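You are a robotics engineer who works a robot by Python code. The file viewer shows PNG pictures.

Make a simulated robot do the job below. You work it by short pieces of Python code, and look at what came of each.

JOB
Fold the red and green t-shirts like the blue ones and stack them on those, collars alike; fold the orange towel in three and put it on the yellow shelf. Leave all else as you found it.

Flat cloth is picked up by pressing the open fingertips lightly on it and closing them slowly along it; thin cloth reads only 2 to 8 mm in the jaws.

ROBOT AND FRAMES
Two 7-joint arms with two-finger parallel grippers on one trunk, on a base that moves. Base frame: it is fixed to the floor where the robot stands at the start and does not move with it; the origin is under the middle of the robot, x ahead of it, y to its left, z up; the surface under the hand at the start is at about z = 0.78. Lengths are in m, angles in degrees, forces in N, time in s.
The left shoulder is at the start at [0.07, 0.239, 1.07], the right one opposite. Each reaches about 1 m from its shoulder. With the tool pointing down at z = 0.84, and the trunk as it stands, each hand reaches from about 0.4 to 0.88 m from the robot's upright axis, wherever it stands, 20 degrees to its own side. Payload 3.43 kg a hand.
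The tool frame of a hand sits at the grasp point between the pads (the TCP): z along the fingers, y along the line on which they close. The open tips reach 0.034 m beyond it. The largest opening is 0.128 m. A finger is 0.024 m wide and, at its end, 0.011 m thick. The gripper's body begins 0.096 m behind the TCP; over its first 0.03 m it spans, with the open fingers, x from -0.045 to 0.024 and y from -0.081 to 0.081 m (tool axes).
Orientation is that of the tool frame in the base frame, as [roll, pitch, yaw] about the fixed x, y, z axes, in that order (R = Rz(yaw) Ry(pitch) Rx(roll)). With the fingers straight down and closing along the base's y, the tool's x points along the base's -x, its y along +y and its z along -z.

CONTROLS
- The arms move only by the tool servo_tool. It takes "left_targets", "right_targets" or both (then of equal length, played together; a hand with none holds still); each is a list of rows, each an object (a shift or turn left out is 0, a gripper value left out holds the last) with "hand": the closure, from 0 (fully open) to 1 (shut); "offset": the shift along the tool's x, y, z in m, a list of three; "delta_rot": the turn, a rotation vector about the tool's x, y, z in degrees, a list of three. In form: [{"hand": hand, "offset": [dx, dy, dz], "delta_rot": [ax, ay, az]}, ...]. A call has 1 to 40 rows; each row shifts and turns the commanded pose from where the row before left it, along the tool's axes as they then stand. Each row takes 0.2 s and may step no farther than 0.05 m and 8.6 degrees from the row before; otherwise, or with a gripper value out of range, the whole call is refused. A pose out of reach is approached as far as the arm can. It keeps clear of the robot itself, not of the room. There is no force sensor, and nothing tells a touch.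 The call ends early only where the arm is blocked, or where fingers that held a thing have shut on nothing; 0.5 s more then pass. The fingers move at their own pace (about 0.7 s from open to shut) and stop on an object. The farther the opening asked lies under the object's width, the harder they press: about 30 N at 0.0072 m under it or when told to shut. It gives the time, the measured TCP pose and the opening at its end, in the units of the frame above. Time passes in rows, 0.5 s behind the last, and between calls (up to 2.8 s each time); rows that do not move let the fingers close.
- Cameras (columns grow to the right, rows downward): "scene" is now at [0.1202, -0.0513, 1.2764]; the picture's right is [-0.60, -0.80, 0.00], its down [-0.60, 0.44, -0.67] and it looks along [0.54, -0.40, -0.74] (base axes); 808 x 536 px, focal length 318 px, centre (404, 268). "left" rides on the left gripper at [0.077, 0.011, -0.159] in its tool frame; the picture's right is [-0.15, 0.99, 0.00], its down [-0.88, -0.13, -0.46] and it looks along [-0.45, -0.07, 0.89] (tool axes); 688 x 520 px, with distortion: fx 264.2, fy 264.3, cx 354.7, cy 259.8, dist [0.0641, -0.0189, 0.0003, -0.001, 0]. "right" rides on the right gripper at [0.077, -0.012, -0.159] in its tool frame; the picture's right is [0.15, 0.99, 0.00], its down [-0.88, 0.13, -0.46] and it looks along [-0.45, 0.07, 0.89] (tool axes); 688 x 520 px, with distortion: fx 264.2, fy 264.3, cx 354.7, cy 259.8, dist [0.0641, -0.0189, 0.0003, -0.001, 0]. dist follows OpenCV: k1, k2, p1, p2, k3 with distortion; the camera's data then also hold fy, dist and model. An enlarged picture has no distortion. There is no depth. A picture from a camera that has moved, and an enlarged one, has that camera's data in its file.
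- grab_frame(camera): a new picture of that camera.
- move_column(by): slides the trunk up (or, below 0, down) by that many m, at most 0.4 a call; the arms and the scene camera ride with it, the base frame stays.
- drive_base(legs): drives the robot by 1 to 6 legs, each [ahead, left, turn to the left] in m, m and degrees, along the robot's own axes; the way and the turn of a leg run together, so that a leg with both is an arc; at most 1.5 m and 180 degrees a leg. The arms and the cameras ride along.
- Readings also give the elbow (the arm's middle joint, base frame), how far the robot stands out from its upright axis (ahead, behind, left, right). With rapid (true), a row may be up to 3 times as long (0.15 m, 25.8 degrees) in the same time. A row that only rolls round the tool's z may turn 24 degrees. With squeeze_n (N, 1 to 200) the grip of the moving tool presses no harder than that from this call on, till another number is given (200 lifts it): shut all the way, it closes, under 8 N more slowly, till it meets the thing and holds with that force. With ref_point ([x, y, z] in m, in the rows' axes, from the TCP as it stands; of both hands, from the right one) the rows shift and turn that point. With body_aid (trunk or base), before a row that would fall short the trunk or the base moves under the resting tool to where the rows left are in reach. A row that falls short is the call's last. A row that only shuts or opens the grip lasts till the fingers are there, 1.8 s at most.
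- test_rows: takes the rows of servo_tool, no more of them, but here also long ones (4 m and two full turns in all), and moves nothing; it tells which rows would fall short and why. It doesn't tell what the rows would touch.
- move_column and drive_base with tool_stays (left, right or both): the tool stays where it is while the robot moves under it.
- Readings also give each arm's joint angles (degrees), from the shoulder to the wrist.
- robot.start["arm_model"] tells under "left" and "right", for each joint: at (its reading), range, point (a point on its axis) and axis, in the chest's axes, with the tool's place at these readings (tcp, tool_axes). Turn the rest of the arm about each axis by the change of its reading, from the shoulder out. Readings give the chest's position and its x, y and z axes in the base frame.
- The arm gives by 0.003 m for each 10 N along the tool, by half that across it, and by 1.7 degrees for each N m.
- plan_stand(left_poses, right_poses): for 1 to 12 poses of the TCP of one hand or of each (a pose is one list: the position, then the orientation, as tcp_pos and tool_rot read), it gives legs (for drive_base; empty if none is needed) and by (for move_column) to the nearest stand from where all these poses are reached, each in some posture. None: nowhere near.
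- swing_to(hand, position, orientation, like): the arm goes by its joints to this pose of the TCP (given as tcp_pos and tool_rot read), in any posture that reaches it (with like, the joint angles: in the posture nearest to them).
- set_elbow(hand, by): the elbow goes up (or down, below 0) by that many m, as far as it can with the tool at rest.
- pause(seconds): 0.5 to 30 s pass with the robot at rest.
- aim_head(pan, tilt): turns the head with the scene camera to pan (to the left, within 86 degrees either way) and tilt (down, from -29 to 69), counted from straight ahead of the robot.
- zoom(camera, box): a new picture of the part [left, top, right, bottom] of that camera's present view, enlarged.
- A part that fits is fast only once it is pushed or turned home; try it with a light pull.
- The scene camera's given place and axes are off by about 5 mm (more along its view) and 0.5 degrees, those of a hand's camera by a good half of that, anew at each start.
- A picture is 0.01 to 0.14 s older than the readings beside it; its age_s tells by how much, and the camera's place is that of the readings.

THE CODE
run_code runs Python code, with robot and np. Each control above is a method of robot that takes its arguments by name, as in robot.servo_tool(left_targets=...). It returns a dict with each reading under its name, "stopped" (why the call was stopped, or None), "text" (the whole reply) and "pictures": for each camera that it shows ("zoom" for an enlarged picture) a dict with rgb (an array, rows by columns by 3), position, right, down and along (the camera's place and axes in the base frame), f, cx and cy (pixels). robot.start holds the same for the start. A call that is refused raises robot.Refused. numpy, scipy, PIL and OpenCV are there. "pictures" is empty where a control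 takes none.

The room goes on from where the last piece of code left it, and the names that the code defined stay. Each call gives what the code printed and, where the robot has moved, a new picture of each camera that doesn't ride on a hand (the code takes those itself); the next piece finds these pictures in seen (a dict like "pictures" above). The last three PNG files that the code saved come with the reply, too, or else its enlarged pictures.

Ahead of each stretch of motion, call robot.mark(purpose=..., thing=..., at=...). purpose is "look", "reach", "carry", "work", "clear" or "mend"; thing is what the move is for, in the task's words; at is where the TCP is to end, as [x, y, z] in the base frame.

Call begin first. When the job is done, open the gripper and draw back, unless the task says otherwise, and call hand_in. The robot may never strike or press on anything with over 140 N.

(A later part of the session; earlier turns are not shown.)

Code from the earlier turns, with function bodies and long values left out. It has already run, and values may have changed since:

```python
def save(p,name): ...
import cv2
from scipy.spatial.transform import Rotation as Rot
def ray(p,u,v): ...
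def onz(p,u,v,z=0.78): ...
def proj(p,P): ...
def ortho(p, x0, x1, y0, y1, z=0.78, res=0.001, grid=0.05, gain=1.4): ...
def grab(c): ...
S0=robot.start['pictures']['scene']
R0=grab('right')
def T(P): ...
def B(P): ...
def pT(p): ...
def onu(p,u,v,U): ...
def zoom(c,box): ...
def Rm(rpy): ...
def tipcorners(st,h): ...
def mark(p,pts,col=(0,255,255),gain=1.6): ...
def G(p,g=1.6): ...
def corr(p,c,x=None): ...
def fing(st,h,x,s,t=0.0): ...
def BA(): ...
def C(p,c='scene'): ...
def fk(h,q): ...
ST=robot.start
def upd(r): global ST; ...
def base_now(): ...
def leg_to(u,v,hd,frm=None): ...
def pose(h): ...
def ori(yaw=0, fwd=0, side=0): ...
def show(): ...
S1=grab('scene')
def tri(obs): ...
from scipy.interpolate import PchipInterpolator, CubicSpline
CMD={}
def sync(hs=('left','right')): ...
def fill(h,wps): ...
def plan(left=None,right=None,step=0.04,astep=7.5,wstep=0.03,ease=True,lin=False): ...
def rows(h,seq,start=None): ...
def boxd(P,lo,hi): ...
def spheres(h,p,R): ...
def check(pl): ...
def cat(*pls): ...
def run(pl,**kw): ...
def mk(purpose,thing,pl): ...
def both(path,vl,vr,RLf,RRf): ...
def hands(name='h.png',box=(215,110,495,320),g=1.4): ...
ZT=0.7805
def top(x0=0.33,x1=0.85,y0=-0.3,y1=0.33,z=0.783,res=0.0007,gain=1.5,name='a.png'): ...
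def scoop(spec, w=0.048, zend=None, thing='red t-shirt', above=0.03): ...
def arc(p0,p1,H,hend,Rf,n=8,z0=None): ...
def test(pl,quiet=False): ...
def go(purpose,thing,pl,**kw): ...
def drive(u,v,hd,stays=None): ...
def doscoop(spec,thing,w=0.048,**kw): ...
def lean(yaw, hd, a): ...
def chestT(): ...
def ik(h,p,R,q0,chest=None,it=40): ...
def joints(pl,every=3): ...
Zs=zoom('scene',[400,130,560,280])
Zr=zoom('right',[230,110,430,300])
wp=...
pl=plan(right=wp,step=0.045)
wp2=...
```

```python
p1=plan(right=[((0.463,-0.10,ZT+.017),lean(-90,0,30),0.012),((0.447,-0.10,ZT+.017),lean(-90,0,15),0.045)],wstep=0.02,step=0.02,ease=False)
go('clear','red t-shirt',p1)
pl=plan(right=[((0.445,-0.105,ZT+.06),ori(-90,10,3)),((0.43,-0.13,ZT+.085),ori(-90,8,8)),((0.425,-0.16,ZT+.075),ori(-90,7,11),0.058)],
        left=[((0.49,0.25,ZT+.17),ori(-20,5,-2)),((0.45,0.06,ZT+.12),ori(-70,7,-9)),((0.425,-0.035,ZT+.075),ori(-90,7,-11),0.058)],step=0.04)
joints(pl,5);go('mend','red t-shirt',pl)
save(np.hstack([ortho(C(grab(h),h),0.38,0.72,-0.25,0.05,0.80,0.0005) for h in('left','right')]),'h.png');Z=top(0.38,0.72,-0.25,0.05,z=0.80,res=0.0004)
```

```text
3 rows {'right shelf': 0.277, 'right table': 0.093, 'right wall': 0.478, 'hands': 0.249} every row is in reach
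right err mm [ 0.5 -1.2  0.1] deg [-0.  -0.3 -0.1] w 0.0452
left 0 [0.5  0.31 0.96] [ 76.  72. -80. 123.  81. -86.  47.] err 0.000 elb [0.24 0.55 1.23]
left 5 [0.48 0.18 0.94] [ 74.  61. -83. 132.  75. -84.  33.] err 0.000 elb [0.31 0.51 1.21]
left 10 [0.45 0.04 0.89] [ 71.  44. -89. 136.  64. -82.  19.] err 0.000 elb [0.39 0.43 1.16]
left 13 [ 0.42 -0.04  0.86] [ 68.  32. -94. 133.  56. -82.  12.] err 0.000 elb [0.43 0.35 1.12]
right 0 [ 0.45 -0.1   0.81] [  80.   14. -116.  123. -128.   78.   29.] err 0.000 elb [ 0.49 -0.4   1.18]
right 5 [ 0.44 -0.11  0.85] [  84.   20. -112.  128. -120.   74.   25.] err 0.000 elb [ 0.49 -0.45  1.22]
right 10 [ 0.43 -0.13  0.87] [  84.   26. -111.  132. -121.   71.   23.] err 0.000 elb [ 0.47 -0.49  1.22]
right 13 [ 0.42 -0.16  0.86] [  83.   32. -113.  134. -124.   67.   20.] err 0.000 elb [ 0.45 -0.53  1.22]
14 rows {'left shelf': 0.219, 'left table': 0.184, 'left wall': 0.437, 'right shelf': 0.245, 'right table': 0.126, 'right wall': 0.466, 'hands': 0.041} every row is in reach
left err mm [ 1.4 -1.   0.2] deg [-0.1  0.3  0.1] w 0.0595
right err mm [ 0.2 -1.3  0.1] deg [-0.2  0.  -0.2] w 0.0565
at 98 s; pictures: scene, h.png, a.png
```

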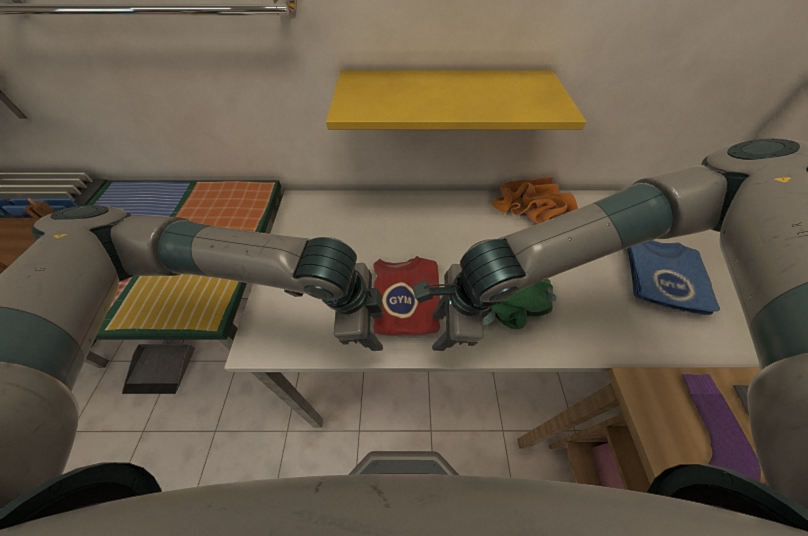

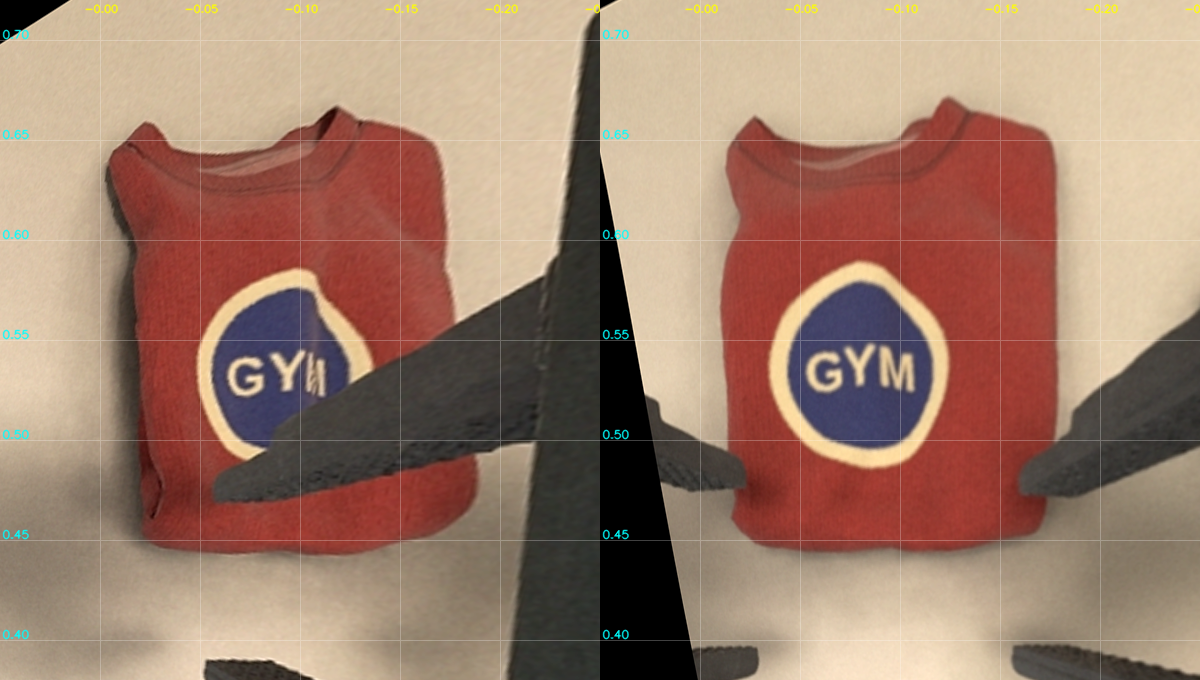

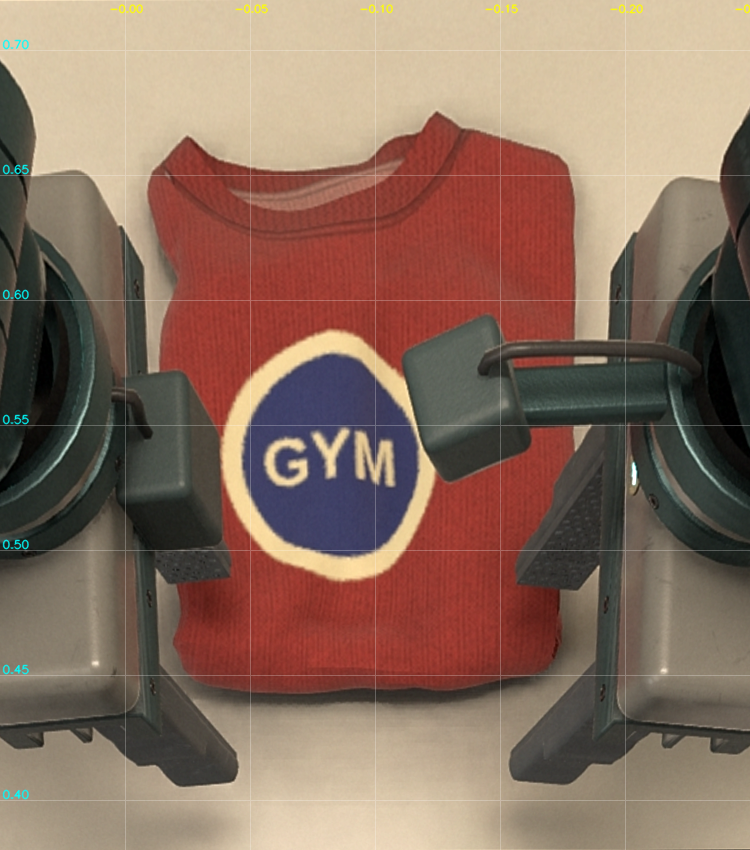

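```python
doscoop({'left':((0.481,-0.041),(1,0),ori(-90,7,-11),0.7865),'right':((0.481,-0.151),(1,0),ori(-90,7,11),0.7865)},'red t-shirt',w=0.058,zend=0.7852,above=0.04)
Ha,Hb=hands(box=(200,90,520,330),g=1.7)
pl=plan(left=[((0.50,-0.040,ZT+.07),ori(-90,9,-11)),((0.56,-0.037,ZT+.17),ori(-90,12,-11)),((0.575,-0.036,ZT+.29),ori(-90,15,-11))],
        right=[((0.50,-0.152,ZT+.07),ori(-90,9,11)),((0.56,-0.155,ZT+.17),ori(-90,12,11)),((0.575,-0.156,ZT+.29),ori(-90,15,11))],step=0.03)
go('carry','red t-shirt',pl)
Ha,Hb=hands('h2.png',box=(130,40,580,380),g=1.7);save(G(zoom('scene',[310,160,500,310]),2),'b.png')
```

```text
15 rows {'left shelf': 0.24, 'left table': 0.112, 'left wall': 0.424, 'right shelf': 0.242, 'right table': 0.108, 'right wall': 0.424, 'hands': 0.026} every row is in reach
left err mm [ 0.8 -1.2  2.7] deg [-0.2 -0.1 -0.2] w 0.0088
right err mm [-1.1 -0.5  3.7] deg [-0.   0.1  0.2] w 0.0083
12 rows {'left shelf': 0.11, 'left table': 0.126, 'left wall': 0.349, 'right shelf': 0.109, 'right table': 0.122, 'right wall': 0.349, 'hands': 0.026} every row is in reach
left err mm [ 2.  -0.5 -0.4] deg [-0.3  0.2  0.1] w 0.008
right err mm [ 0.9 -0.5 -0.7] deg [ 0.2  0.3 -0. ] w 0.0065
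at 105 s; pictures: scene, h.png, h2.png, b.png
```

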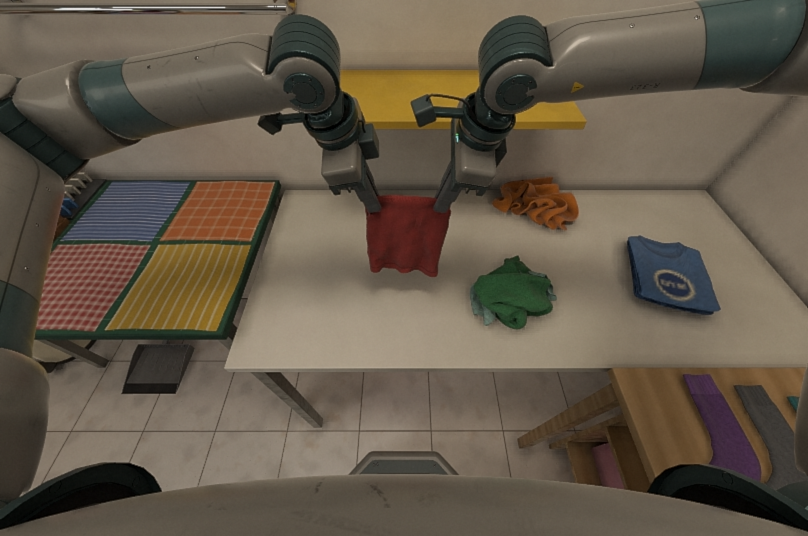

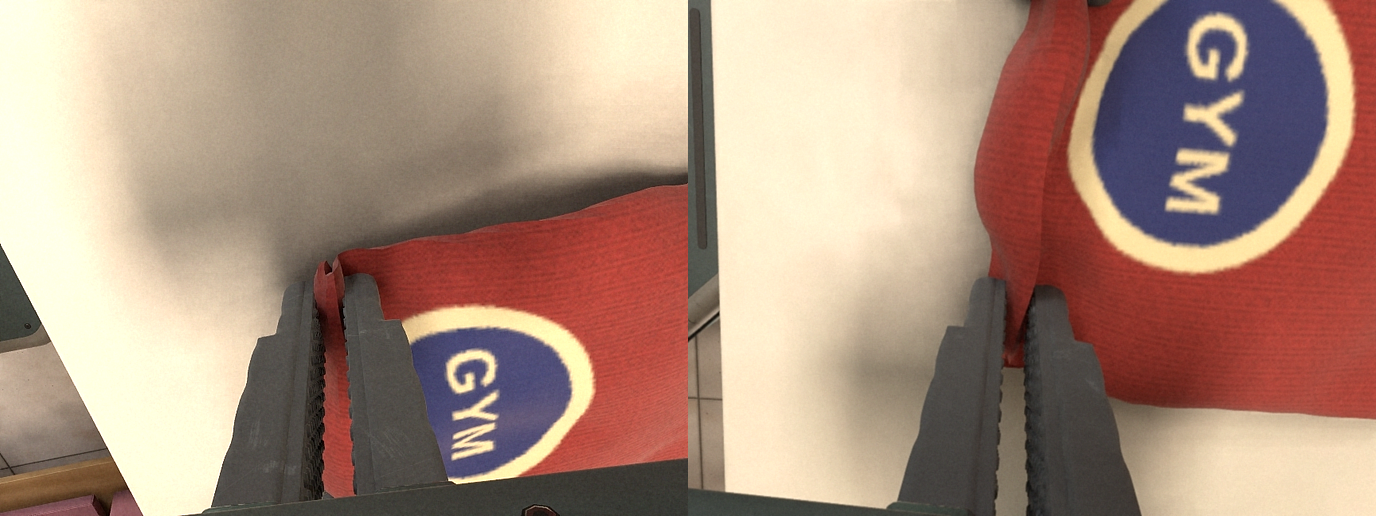

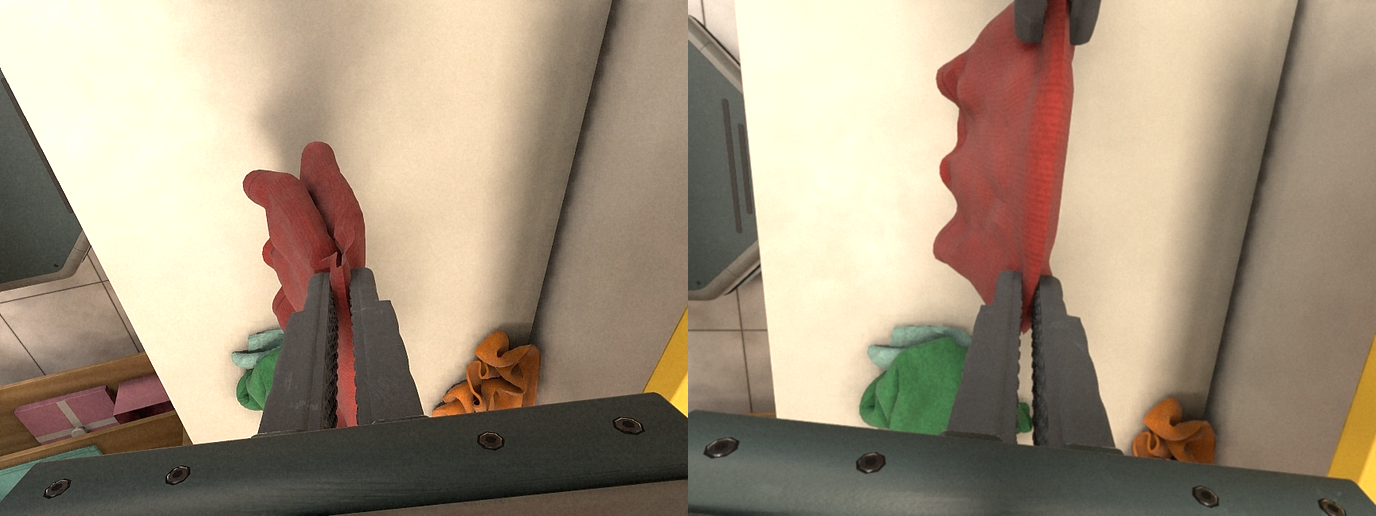

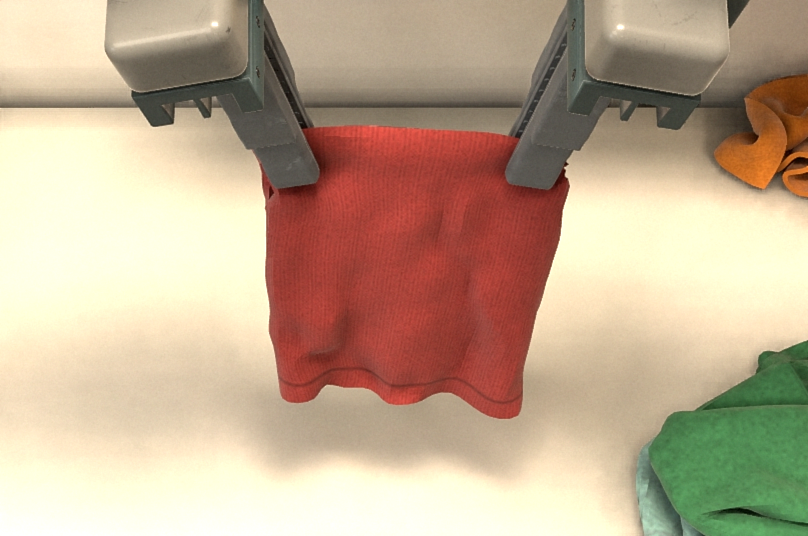

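```python
S2=grab('scene')
print('wood corner',tri([(C(S1),(656,360)),(C(S2),(612,368))]))
print('wood edge',onz(C(S2),655,478,0.76),'leg',onz(C(S2),522,443,0),'shelf',onz(C(S2),570,447,0.15))
save(G(zoom('scene',[480,350,700,500]),2),'a.png')
def chest_at(u,v,hd,z=None):
    z=ST['chest position'][2] if z is None else z
    return np.array([u,v,z]),Rot.from_euler('z',hd,degrees=True).as_matrix()
def pair(c,hd,h,fwd,half=0.06,ln=11):
    Rz=Rot.from_euler('z',hd,degrees=True).as_matrix();c=np.array([c[0],c[1],ZT+h])
    return (c+Rz@[0,half,0],Rz@ori(-90,fwd,-ln)),(c+Rz@[0,-half,0],Rz@ori(-90,fwd,ln))
dS=np.array([np.cos(np.radians(-14)),np.sin(np.radians(-14))]);SP=np.array([0.522,-0.753])
for b in [(0.12,-0.2,-40),(0.15,-0.19,-38),(0.15,-0.19,-45),(0.18,-0.19,-42)]:
    print(b);q={h:ST[h+'_joint angles'] for h in('left','right')}
    for s,hh,f in((0.1,0.3,20),(0.235,0.25,30),(0.13,0.14,28),(0.035,0.05,22)):
        for h,(p,R) in zip(('left','right'),pair(SP+dS*s,-14,hh,f)):
            q[h],e,el=ik(h,p,R,q[h],chest_at(*b),it=100);print('  ',h,s,q[h].round(0),'%.3f'%e,el.round(2))
```

```text
wood corner (array([ 0.3933, -0.5758,  0.7361]), [array([0., 0.]), array([-0., -0.])])
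wood edge [ 0.1778 -0.5607  0.76  ] leg [ 0.3392 -0.573   0.    ] shelf [ 0.3065 -0.6961  0.15  ]
(0.12, -0.2, -40)
   left 0.1 [ 92.   5. -85.  78.  70. -89.  10.] 0.000 [ 0.66 -0.33  1.29]
   right 0.1 [ 98.  34. -96.  73. -77.  69. -76.] 0.000 [ 0.17 -0.82  1.32]
   left 0.235 [ 89.   4. -90.  60.  60. -77.  -1.] 0.000 [ 0.65 -0.34  1.26]
   right 0.235 [ 90.  18. -92.  45. -78.  58. -90.] 0.000 [ 0.27 -0.77  1.27]
   left 0.13 [ 81.   4. -95.  76.  52. -78.  16.] 0.000 [ 0.65 -0.33  1.2 ]
   right 0.13 [ 84.  33. -99.  73. -87.  47. -75.] 0.000 [ 0.17 -0.82  1.23]
   left 0.035 [ 73.   2. -97.  81.  50. -78.  24.] 0.000 [ 0.63 -0.33  1.14]
   right 0.035 [  79.   40. -104.   83.  -92.   44.  -71.] 0.000 [ 0.12 -0.84  1.2 ]
(0.15, -0.19, -38)
   left 0.1 [ 93.  -0. -85.  76.  70. -89.  12.] 0.000 [ 0.67 -0.33  1.29]
   right 0.1 [ 99.  41. -97.  80. -77.  68. -75.] 0.000 [ 0.17 -0.83  1.32]
   left 0.235 [ 89.  -2. -90.  59.  60. -77.   1.] 0.000 [ 0.66 -0.34  1.26]
   right 0.235 [ 91.  27. -94.  56. -79.  57. -85.] 0.000 [ 0.27 -0.79  1.27]
   left 0.13 [ 81.  -1. -96.  74.  53. -79.  18.] 0.000 [ 0.66 -0.33  1.2 ]
   right 0.13 [  85.   40. -100.   79.  -88.   46.  -74.] 0.000 [ 0.17 -0.83  1.24]
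   left 0.035 [ 73.  -4. -98.  78.  50. -78.  25.] 0.000 [ 0.63 -0.34  1.14]
   right 0.035 [  80.   47. -105.   88.  -93.   43.  -71.] 0.000 [ 0.12 -0.84  1.21]
(0.15, -0.19, -45)
   left 0.1 [ 92.   9. -85.  84.  70. -91.  16.] 0.000 [ 0.69 -0.34  1.29]
   right 0.1 [ 97.  30. -95.  72. -76.  69. -79.] 0.000 [ 0.17 -0.81  1.32]
   left 0.235 [ 89.   9. -90.  69.  59. -80.   6.] 0.000 [ 0.7  -0.34  1.26]
   right 0.235 [ 89.  14. -91.  42. -77.  59. -93.] 0.000 [ 0.28 -0.75  1.27]
   left 0.13 [ 81.   8. -95.  82.  52. -82.  22.] 0.000 [ 0.69 -0.35  1.2 ]
   right 0.13 [ 84.  30. -98.  71. -86.  48. -79.] 0.000 [ 0.17 -0.81  1.23]
   left 0.035 [ 73.   5. -97.  85.  49. -81.  30.] 0.000 [ 0.66 -0.35  1.14]
   right 0.035 [  79.   37. -103.   81.  -90.   46.  -75.] 0.000 [ 0.12 -0.82  1.2 ]
(0.18, -0.19, -42)
   left 0.1 [ 93.   3. -85.  83.  70. -91.  18.] 0.000 [ 0.7  -0.35  1.29]
   right 0.1 [ 99.  39. -96.  81. -77.  68. -75.] 0.000 [ 0.17 -0.83  1.32]
   left 0.235 [ 89.   4. -91.  69.  59. -81.   8.] 0.000 [ 0.71 -0.34  1.27]
   right 0.235 [ 91.  25. -94.  58. -79.  57. -85.] 0.000 [ 0.27 -0.79  1.27]
   left 0.13 [ 81.   2. -96.  81.  52. -82.  24.] 0.000 [ 0.7  -0.35  1.2 ]
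   right 0.13 [  85.   38. -100.   80.  -88.   47.  -75.] 0.000 [ 0.17 -0.83  1.23]
   left 0.035 [ 73.  -1. -99.  84.  49. -81.  31.] 0.000 [ 0.67 -0.36  1.14]
   right 0.035 [  80.   45. -105.   89.  -93.   44.  -72.] 0.000 [ 0.12 -0.83  1.21]
at 105 s; pictures: a.png
```

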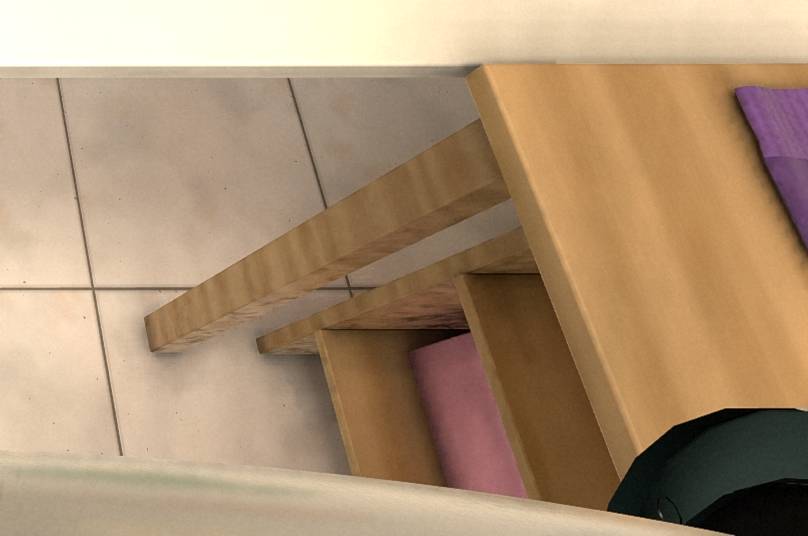

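```python
for b in [(0.11,-0.21,-34),(0.09,-0.21,-35),(0.08,-0.21,-33)]:
    print(b);q={h:ST[h+'_joint angles'] for h in('left','right')}
    for s,hh,f in((0.1,0.3,22),(0.235,0.25,32),(0.13,0.14,30),(0.035,0.05,25)):
        for h,(p,R) in zip(('left','right'),pair(SP+dS*s,-14,hh,f)):
            q[h],e,el=ik(h,p,R,q[h],chest_at(*b),it=100);print('  ',h,s,q[h].round(0),'%.3f'%e,el.round(2),'%.3f'%(boxd(el,(.738,-.449,1.12),(.99,.064,1.138))-.07))
Zg2=zoom('scene',[450,235,585,340]);save(np.hstack([ortho(C(p),0.42,0.72,-0.53,-0.22,0.82,0.0005,gain=2) for p in (Zg2,S0)]+[ortho(C(R0,'right'),0.42,0.72,-0.53,-0.22,0.82,0.0005,gain=2)]),'a.png')
print(tri([(C(Zs0:=zoom('scene',[310,160,500,310])),(400,404)),(C(Hb,'right'),(255,176))]))
```

```text
(0.11, -0.21, -34)
   left 0.1 [ 93.  -2. -85.  74.  68. -87.   7.] 0.000 [ 0.63 -0.32  1.29] 0.120
   right 0.1 [ 99.  43. -98.  82. -80.  66. -70.] 0.000 [ 0.16 -0.85  1.32] 0.661
   left 0.235 [ 89.  -4. -90.  54.  59. -74.  -4.] 0.000 [ 0.62 -0.34  1.26] 0.103
   right 0.235 [ 91.  29. -95.  58. -81.  53. -80.] 0.000 [ 0.25 -0.81  1.27] 0.549
   left 0.13 [ 81.  -3. -96.  71.  51. -76.  14.] 0.000 [ 0.62 -0.32  1.2 ] 0.063
   right 0.13 [  85.   42. -101.   81.  -92.   43.  -67.] 0.000 [ 0.17 -0.85  1.24] 0.637
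   left 0.035 [ 73.  -4. -99.  78.  47. -77.  23.] 0.000 [ 0.6  -0.33  1.14] 0.068
   right 0.035 [  80.   49. -106.   91.  -99.   39.  -62.] 0.000 [ 0.11 -0.86  1.21] 0.683
(0.09, -0.21, -35)
   left 0.1 [ 92.   0. -85.  73.  68. -86.   5.] 0.000 [ 0.62 -0.32  1.29] 0.126
   right 0.1 [ 99.  39. -97.  77. -79.  66. -72.] 0.000 [ 0.16 -0.84  1.32] 0.655
   left 0.235 [ 88.  -3. -90.  52.  59. -73.  -6.] 0.000 [ 0.6  -0.34  1.26] 0.113
   right 0.235 [ 90.  24. -93.  50. -80.  55. -85.] 0.000 [ 0.26 -0.79  1.27] 0.533
   left 0.13 [ 81.  -1. -95.  70.  51. -75.  12.] 0.000 [ 0.61 -0.32  1.2 ] 0.074
   right 0.13 [  85.   38. -100.   76.  -90.   44.  -70.] 0.000 [ 0.16 -0.84  1.23] 0.631
   left 0.035 [ 73.  -2. -98.  77.  48. -76.  21.] 0.000 [ 0.59 -0.32  1.14] 0.078
   right 0.035 [  80.   45. -105.   87.  -97.   40.  -64.] 0.000 [ 0.11 -0.85  1.2 ] 0.681
(0.08, -0.21, -33)
   left 0.1 [ 92.  -2. -85.  69.  69. -85.   2.] 0.000 [ 0.6  -0.32  1.29] 0.138
   right 0.1 [ 99.  40. -97.  77. -79.  66. -71.] 0.000 [ 0.16 -0.84  1.32] 0.656
   left 0.235 [ 88.  -7. -90.  46.  60. -71. -11.] 0.000 [ 0.58 -0.34  1.26] 0.133
   right 0.235 [ 90.  25. -94.  50. -79.  54. -84.] 0.000 [ 0.26 -0.79  1.27] 0.534
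   left 0.13 [ 81.  -3. -95.  67.  52. -74.   9.] 0.000 [ 0.59 -0.32  1.2 ] 0.091
   right 0.13 [  85.   39. -101.   76.  -90.   44.  -69.] 0.000 [ 0.16 -0.84  1.23] 0.632
   left 0.035 [ 73.  -4. -99.  74.  48. -74.  19.] 0.000 [ 0.57 -0.32  1.14] 0.094
   right 0.035 [  80.   46. -106.   87.  -97.   40.  -63.] 0.000 [ 0.11 -0.86  1.21] 0.682
(array([ 0.5477, -0.0932,  0.8963]), [array([3.9, 0.4]), array([ 0.3, -3.1])])
at 105 s; pictures: a.png
```

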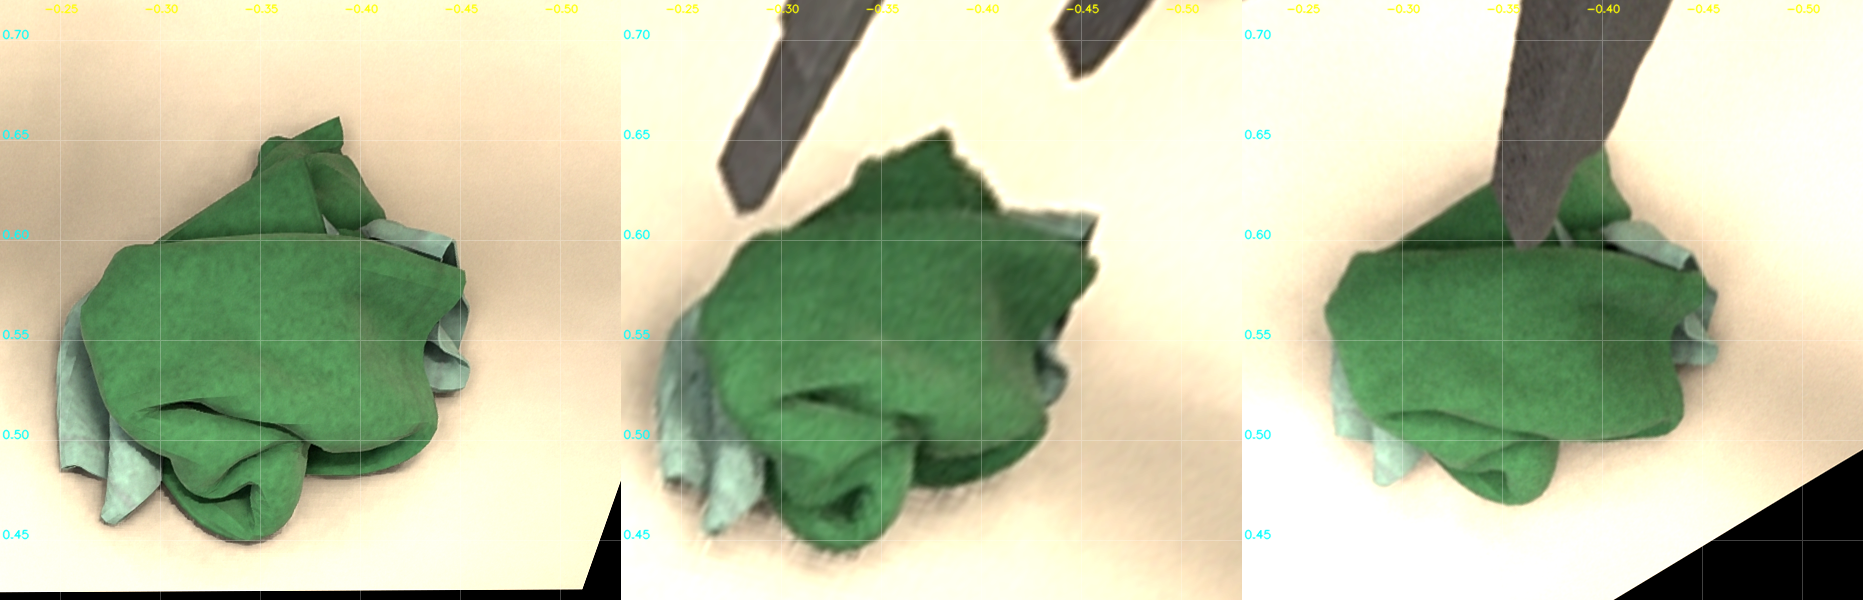

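```python
robot.mark(purpose='carry',thing='red t-shirt',at=B([0.556,-0.761,0.86]).tolist())
drive(0.09,-0.205,-34);show()
def pairpath(keys,half=0.06,ln=11,w=None,n=6):
    # keys: (u,v,heading,h,fwd); dense so the spacing holds
    K=np.array(keys,float);d=np.r_[0,np.cumsum(np.linalg.norm(np.diff(K[:,[0,1,3]],axis=0),axis=1)+0.002*abs(np.diff(K[:,2]))+1e-4)]
    f=PchipInterpolator(d,K);L=[];R=[]
    for k in f(np.linspace(0,d[-1],n*(len(K)-1)+1)[1:]):
        a,b=pair(k[:2],k[2],k[3],k[4],half,ln);L.append((a[0],a[1],w));R.append((b[0],b[1],w))
    return dict(left=L,right=R)
def pairnow():
    a,b=CMD['left'][0],CMD['right'][0];c=(a+b)/2;d=a-b
    hd=np.degrees(np.arctan2(d[1],d[0]))-90;z=CMD['left'][1][:,2]
    f=np.degrees(np.arctan2(z[0]*np.cos(np.radians(hd))+z[1]*np.sin(np.radians(hd)),-z[2]))
    return (c[0],c[1],hd,c[2]-ZT,f),np.linalg.norm(d)/2
k0,half=pairnow();print(k0,half)
keys=[k0,(*(SP+dS*0.16+[0,0.07]),-20,0.275,25),(*(SP+dS*0.245),-14,0.235,30)]
keys2=[(*(SP+dS*0.21),-14,0.195,30),(*(SP+dS*0.13),-14,0.125,30),(*(SP+dS*0.033),-14,0.05,25)]
test(plan(**pairpath(keys+keys2,half)))
go('carry','red t-shirt',plan(**pairpath(keys,half),step=0.035));show()
Ha,Hb=hands('h2.png',box=(130,40,580,380),g=1.7);save(G(zoom('scene',[300,130,540,310]),2),'b.png')
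```

```text
base [  0.089   -0.2024 -34.1   ]
t 107.2 base [  0.089   -0.2024 -34.1   ] chest z 1.2697 head [-0.1, 52.0]
left tcp [ 0.5882 -0.466   1.1027] tip [ 0.5919 -0.4761  1.0704] z [ 0.11 -0.3  -0.95] x [ 0.55  0.81 -0.19] w 0.008 q [90.0, 31.5, -80.1, 119.3, 80.1, -87.3, -1.1] elb [ 0.71 -0.1   1.28]
right tcp [ 0.5124 -0.5748  1.1028] tip [ 0.5232 -0.5744  1.0705] z [ 0.32  0.01 -0.95] x [0.55 0.81 0.19] w 0.0065 q [106.4, 32.9, -100.7, 120.1, -93.8, 70.0, 0.3] elb [ 0.2  -0.81  1.37]
(np.float64(0.557555199807666), np.float64(-0.5252586181169147), np.float64(-34.955107858687235), np.float64(0.28999491863234583), np.float64(15.336933545273334)) 0.06000688634931222
18 rows {'left shelf': 0.099, 'left table': 0.127, 'left wall': 0.189, 'right shelf': 0.246, 'right table': 0.123, 'right wall': 0.234, 'hands': 0.025} every row is in reach
12 rows {'left shelf': 0.098, 'left table': 0.301, 'left wall': 0.188, 'right shelf': 0.245, 'right table': 0.297, 'right wall': 0.232, 'hands': 0.025} every row is in reach
left err mm [ 0.1 -0.9 -0.7] deg [ 0.1 -0.  -0. ] w 0.008
right err mm [ 0.5 -1.2 -0.5] deg [0.  0.  0.1] w 0.0063
t 111.4 base [  0.089   -0.2025 -34.1   ] chest z 1.2696 head [-0.1, 52.0]
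left tcp [ 0.7592 -0.7455  1.0437] tip [ 0.7744 -0.755   1.0148] z [ 0.45 -0.28 -0.85] x [ 0.24  0.95 -0.19] w 0.008 q [87.1, -5.4, -87.1, 46.1, 59.1, -71.7, -11.2] elb [ 0.59 -0.34  1.25]
right tcp [ 0.7278 -0.873   1.0439] tip [ 0.7457 -0.8716  1.015 ] z [ 0.53  0.04 -0.85] x [0.24 0.95 0.19] w 0.0063 q [88.9, 22.5, -91.3, 45.4, -80.1, 57.3, -87.3] elb [ 0.28 -0.78  1.26]
at 112 s; pictures: scene, h2.png, b.png
```

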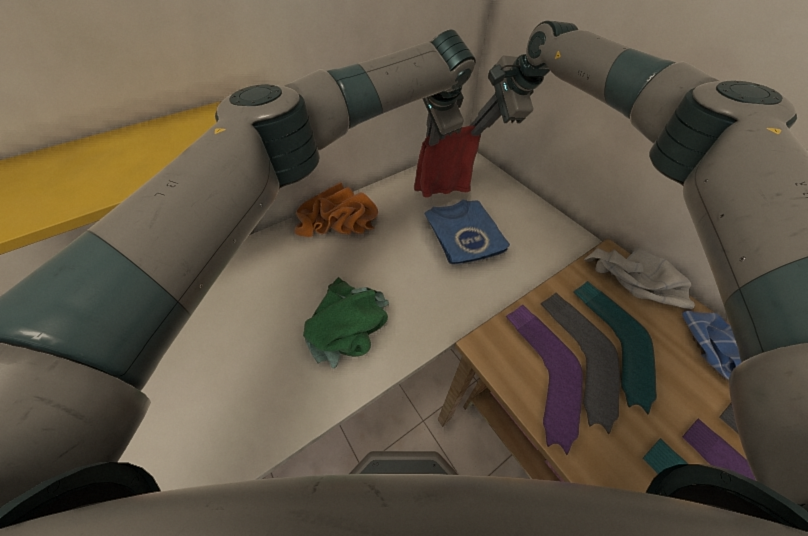

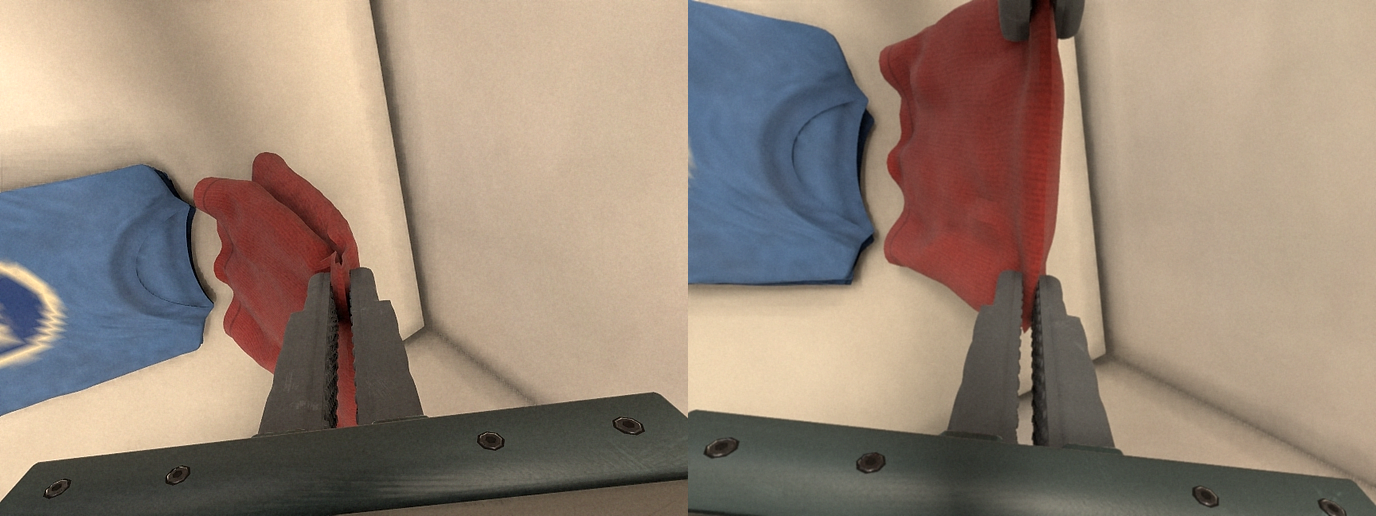

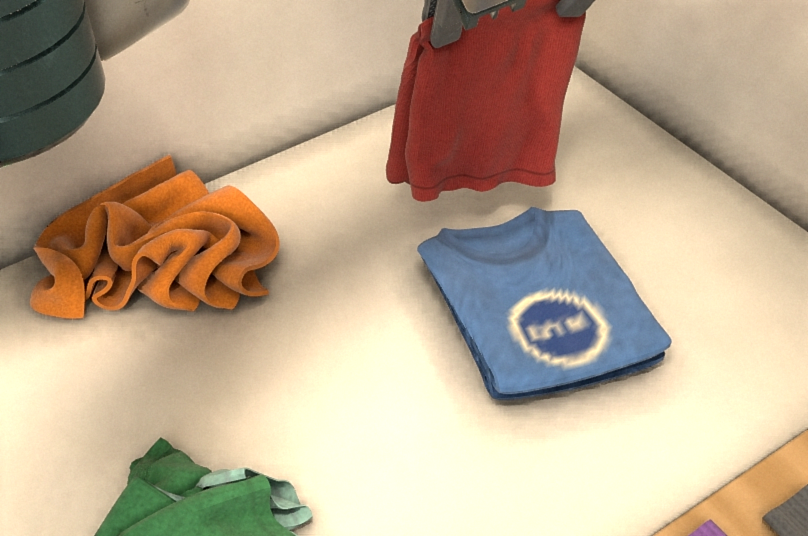

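```python
k0,half=pairnow()
keys=[k0,(*(SP+dS*0.213),-14,0.20,30),(*(SP+dS*0.13),-14,0.123,30),(*(SP+dS*0.036),-14,0.048,27)]
go('carry','red t-shirt',plan(**pairpath(keys,half),step=0.025));show()
Ha,Hb=hands('h2.png',box=(200,60,600,360),g=1.7);Zs=C(zoom('scene',[400,175,540,285]));save(G(Zs,2),'b.png')
BL=np.array([[0.548,-0.668,0.81],[0.503,-0.840,0.81],[0.688,-0.889,0.808],[0.721,-0.852,.805],[0.747,-0.756,.805],[0.738,-0.715,.808]])
def ortho_stack(p,z,res=0.0005,gain=1.9):
    im=ortho(p,0.46,0.80,-0.93,-0.62,z,res,gain=gain)
    pts=np.array([[(-0.62-b[1])/res,(0.80-b[0])/res] for b in BL]).round().astype(np.int32);cv2.polylines(im,[pts],True,(0,255,255),1);return im
save(np.hstack([ortho_stack(Zs,0.825),ortho_stack(C(grab('right'),'right'),0.825)]),'a.png')
```

```text
13 rows {'left shelf': 0.135, 'left table': 0.12, 'left wall': 0.197, 'right shelf': 0.324, 'right table': 0.117, 'right wall': 0.241, 'hands': 0.025} every row is in reach
left err mm [ 1.1 -0.5  2.3] deg [-0.3 -0.2  0.2] w 0.0085
right err mm [ 0.9 -0.2  2.8] deg [-0.2 -0.9 -0.2] w 0.0075
t 115.6 base [  0.089   -0.2025 -34.1   ] chest z 1.2694 head [-0.1, 52.0]
left tcp [ 0.5588 -0.6946  0.8604] tip [ 0.5725 -0.704   0.8308] z [ 0.4  -0.28 -0.87] x [ 0.24  0.95 -0.19] w 0.0085 q [72.1, -3.2, -97.4, 77.3, 43.7, -77.8, 21.9] elb [ 0.58 -0.32  1.14]
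right tcp [ 0.5265 -0.8218  0.8608] tip [ 0.5433 -0.8201  0.8313] z [ 0.49  0.05 -0.87] x [0.24 0.95 0.19] w 0.0075 q [78.6, 47.9, -103.9, 90.1, -102.5, 38.0, -60.0] elb [ 0.1  -0.86  1.2 ]
at 116 s; pictures: scene, h2.png, b.png, a.png
```

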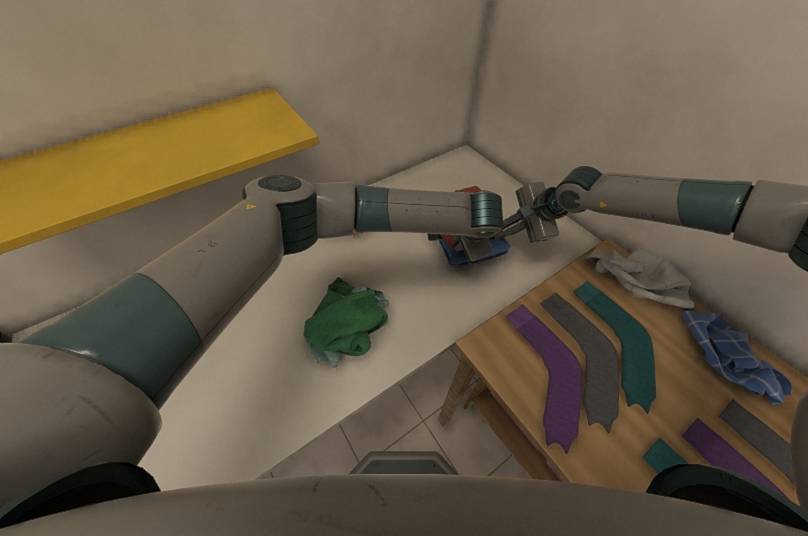

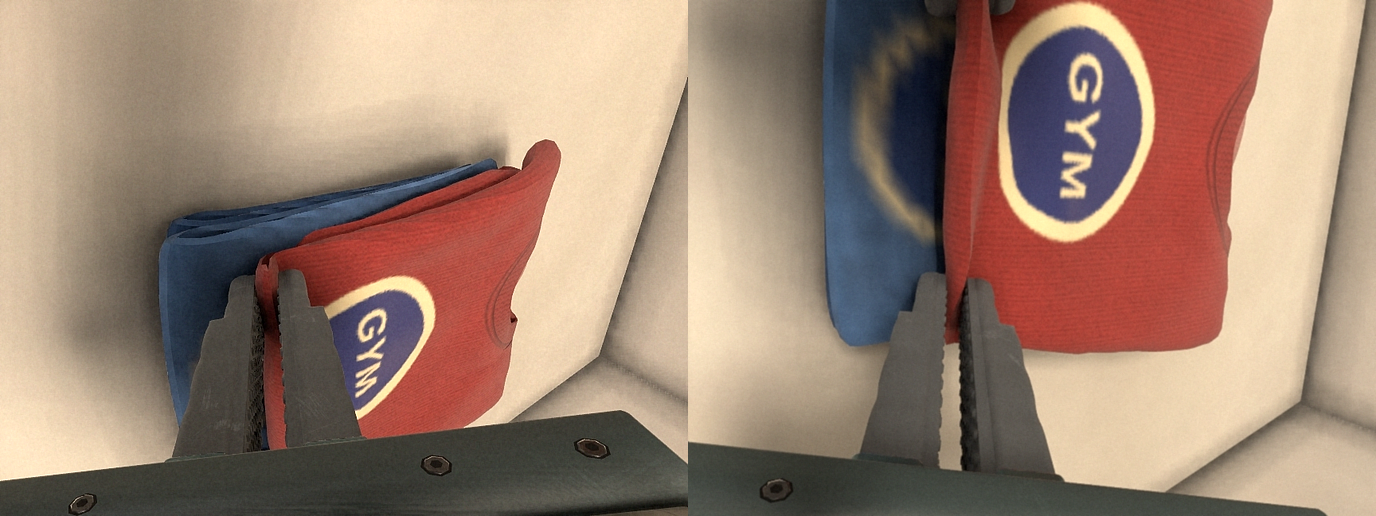

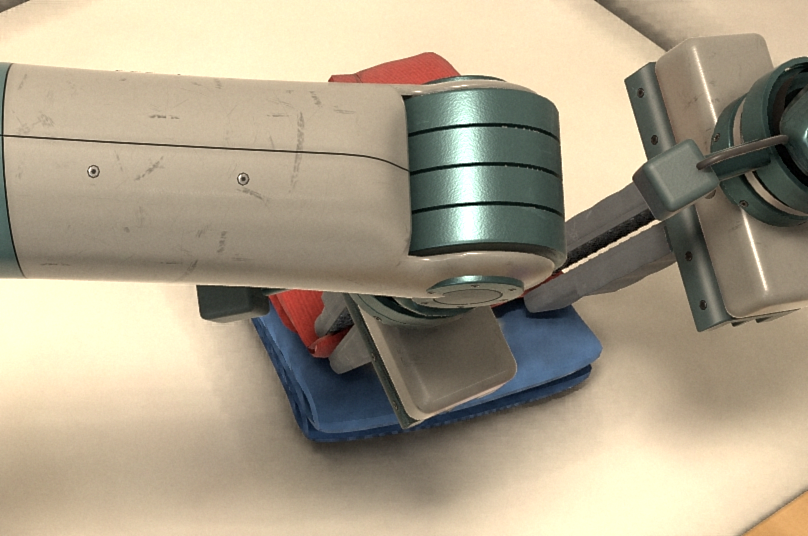

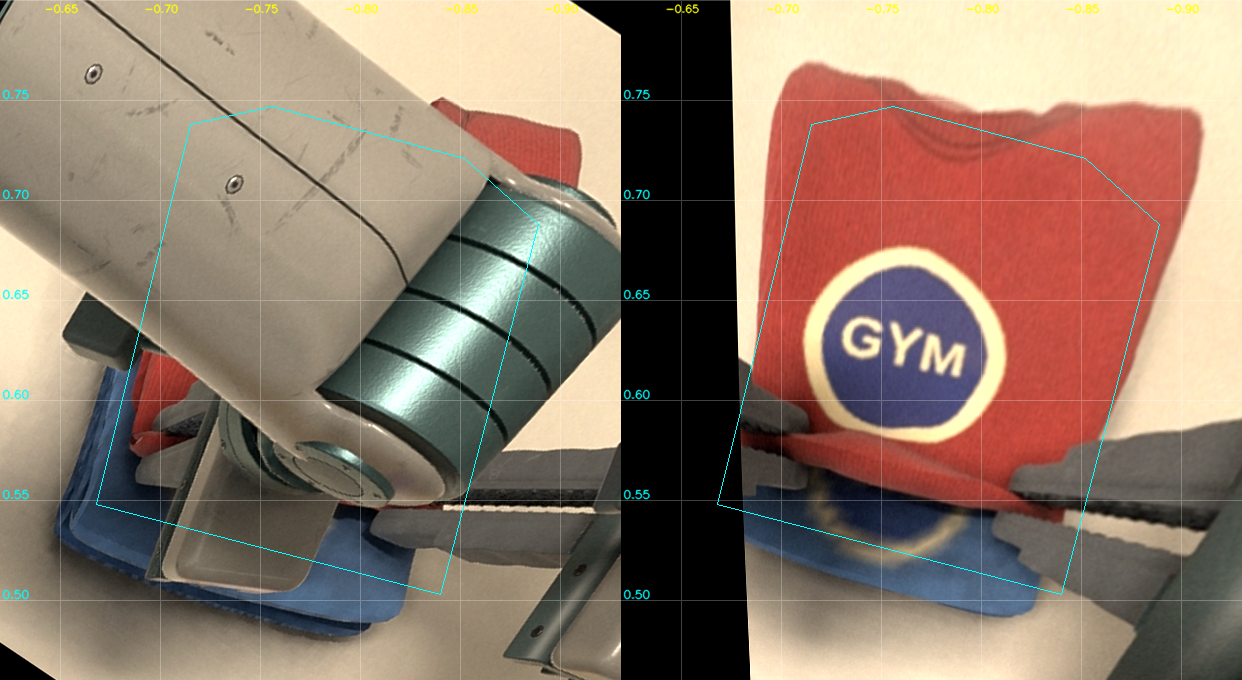

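```python
print('right shoulder',tri([(Zs,(437,55)),(C(Hb,'right'),(533,338))]))
print('right collar pt',tri([(Zs,(331,76)),(C(Ha,'left'),(516,319))]))
print('right shoulder',tri([(Zs,(437,55)),(C(Ha,'left'),(500,395))]))
print('logo Y',tri([(C(Ha,'left'),(372,352)),(C(Hb,'right'),(392,125))]))
Hl=C(grab('left'),'left');Hr=C(grab('right'),'right')
save(np.vstack([np.hstack([ortho_stack(p,z,0.0006) for p in(Hl,Hr)]) for z in(0.815,0.845)]),'a.png')
```

```text
right shoulder (array([ 0.7147, -0.8936,  0.8438]), [array([ 1.9, -2.9]), array([-2.3, -2.6])])
right collar pt (array([ 0.7515, -0.8447,  0.8206]), [array([4.4, 2.1]), array([ 3.6, -2.9])])
right shoulder (array([ 0.7212, -0.8998,  0.8345]), [array([-0.2, -0.2]), array([-0.2,  0.1])])
logo Y (array([ 0.6102, -0.7587,  0.8432]), [array([-0.2, -0. ]), array([0.3, 0. ])])
at 116 s; pictures: a.png
```

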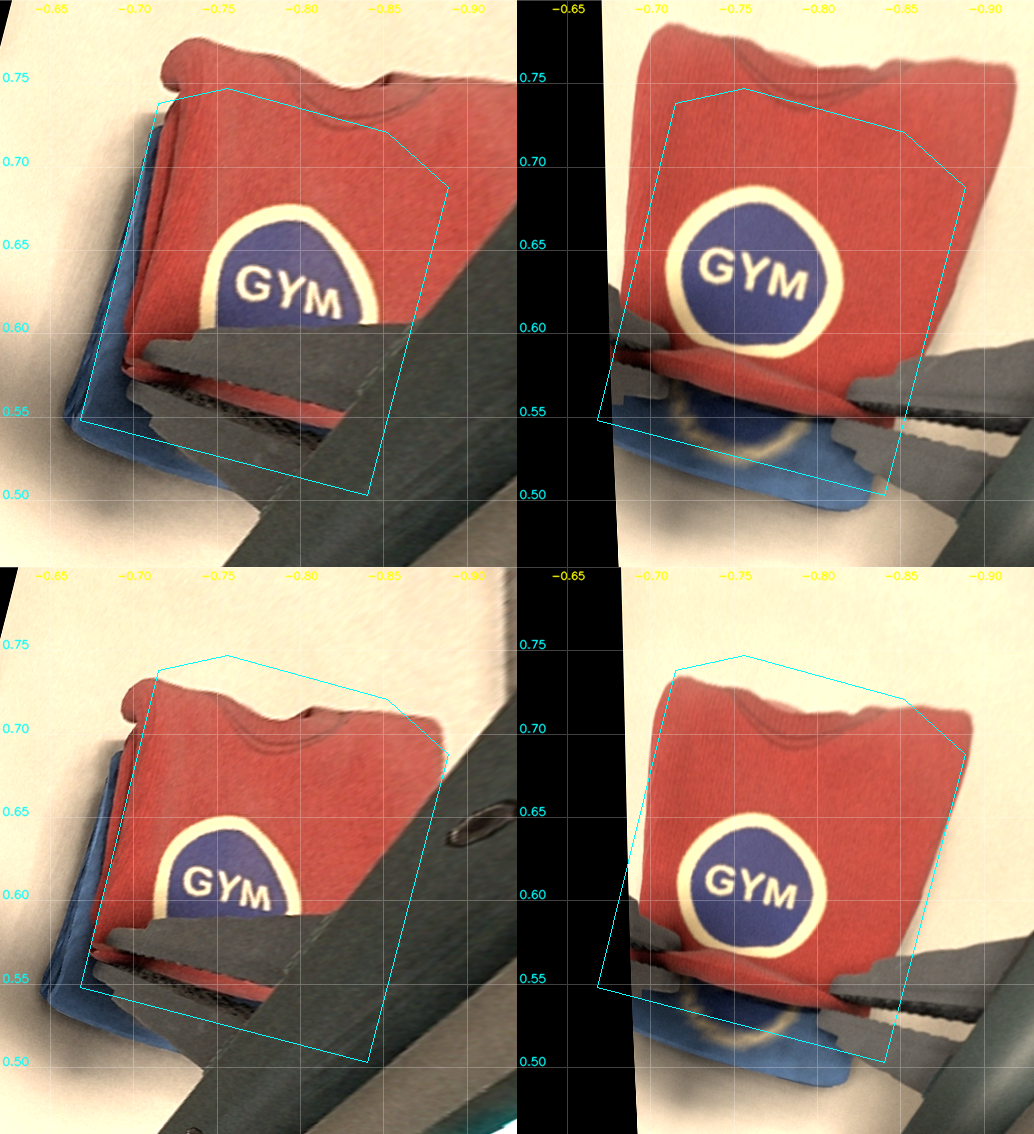

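```python
k0,half=pairnow()
go('carry','red t-shirt',plan(**pairpath([k0,(*(SP+dS*0.028+[0,0.002]),-14,0.056,22),(*(SP+dS*0.016+[0,0.002]),-14,0.053,15)],half),step=0.012,ease=False))
k0,half=pairnow()
go('clear','red t-shirt',plan(**pairpath([k0,(*(SP+dS*-0.004+[0,0.002]),-14,0.054,8)],half,w=0.05,n=1),wstep=0.017,ease=False))
Ha,Hb=hands('h2.png',box=(200,60,600,360),g=1.7)
```

```text
2 rows {'left shelf': 0.219, 'left table': 0.138, 'left wall': 0.368, 'right shelf': 0.376, 'right table': 0.134, 'right wall': 0.412, 'hands': 0.03} every row is in reach
left err mm [ 0.1 -1.1  0.2] deg [-0.  -0.1 -0.1] w 0.0083
right err mm [-0.2 -0.4  1. ] deg [ 0.3 -0.4 -0.2] w 0.0073
3 rows {'left shelf': 0.214, 'left table': 0.152, 'left wall': 0.368, 'right shelf': 0.374, 'right table': 0.149, 'right wall': 0.412, 'hands': 0.034} every row is in reach
left err mm [-0.  -0.9 -1.1] deg [ 0.1  0.1 -0. ] w 0.0503
right err mm [-0.3 -0.8 -0.8] deg [ 0.2 -0.  -0.1] w 0.05
at 119 s; pictures: scene, h2.png
```

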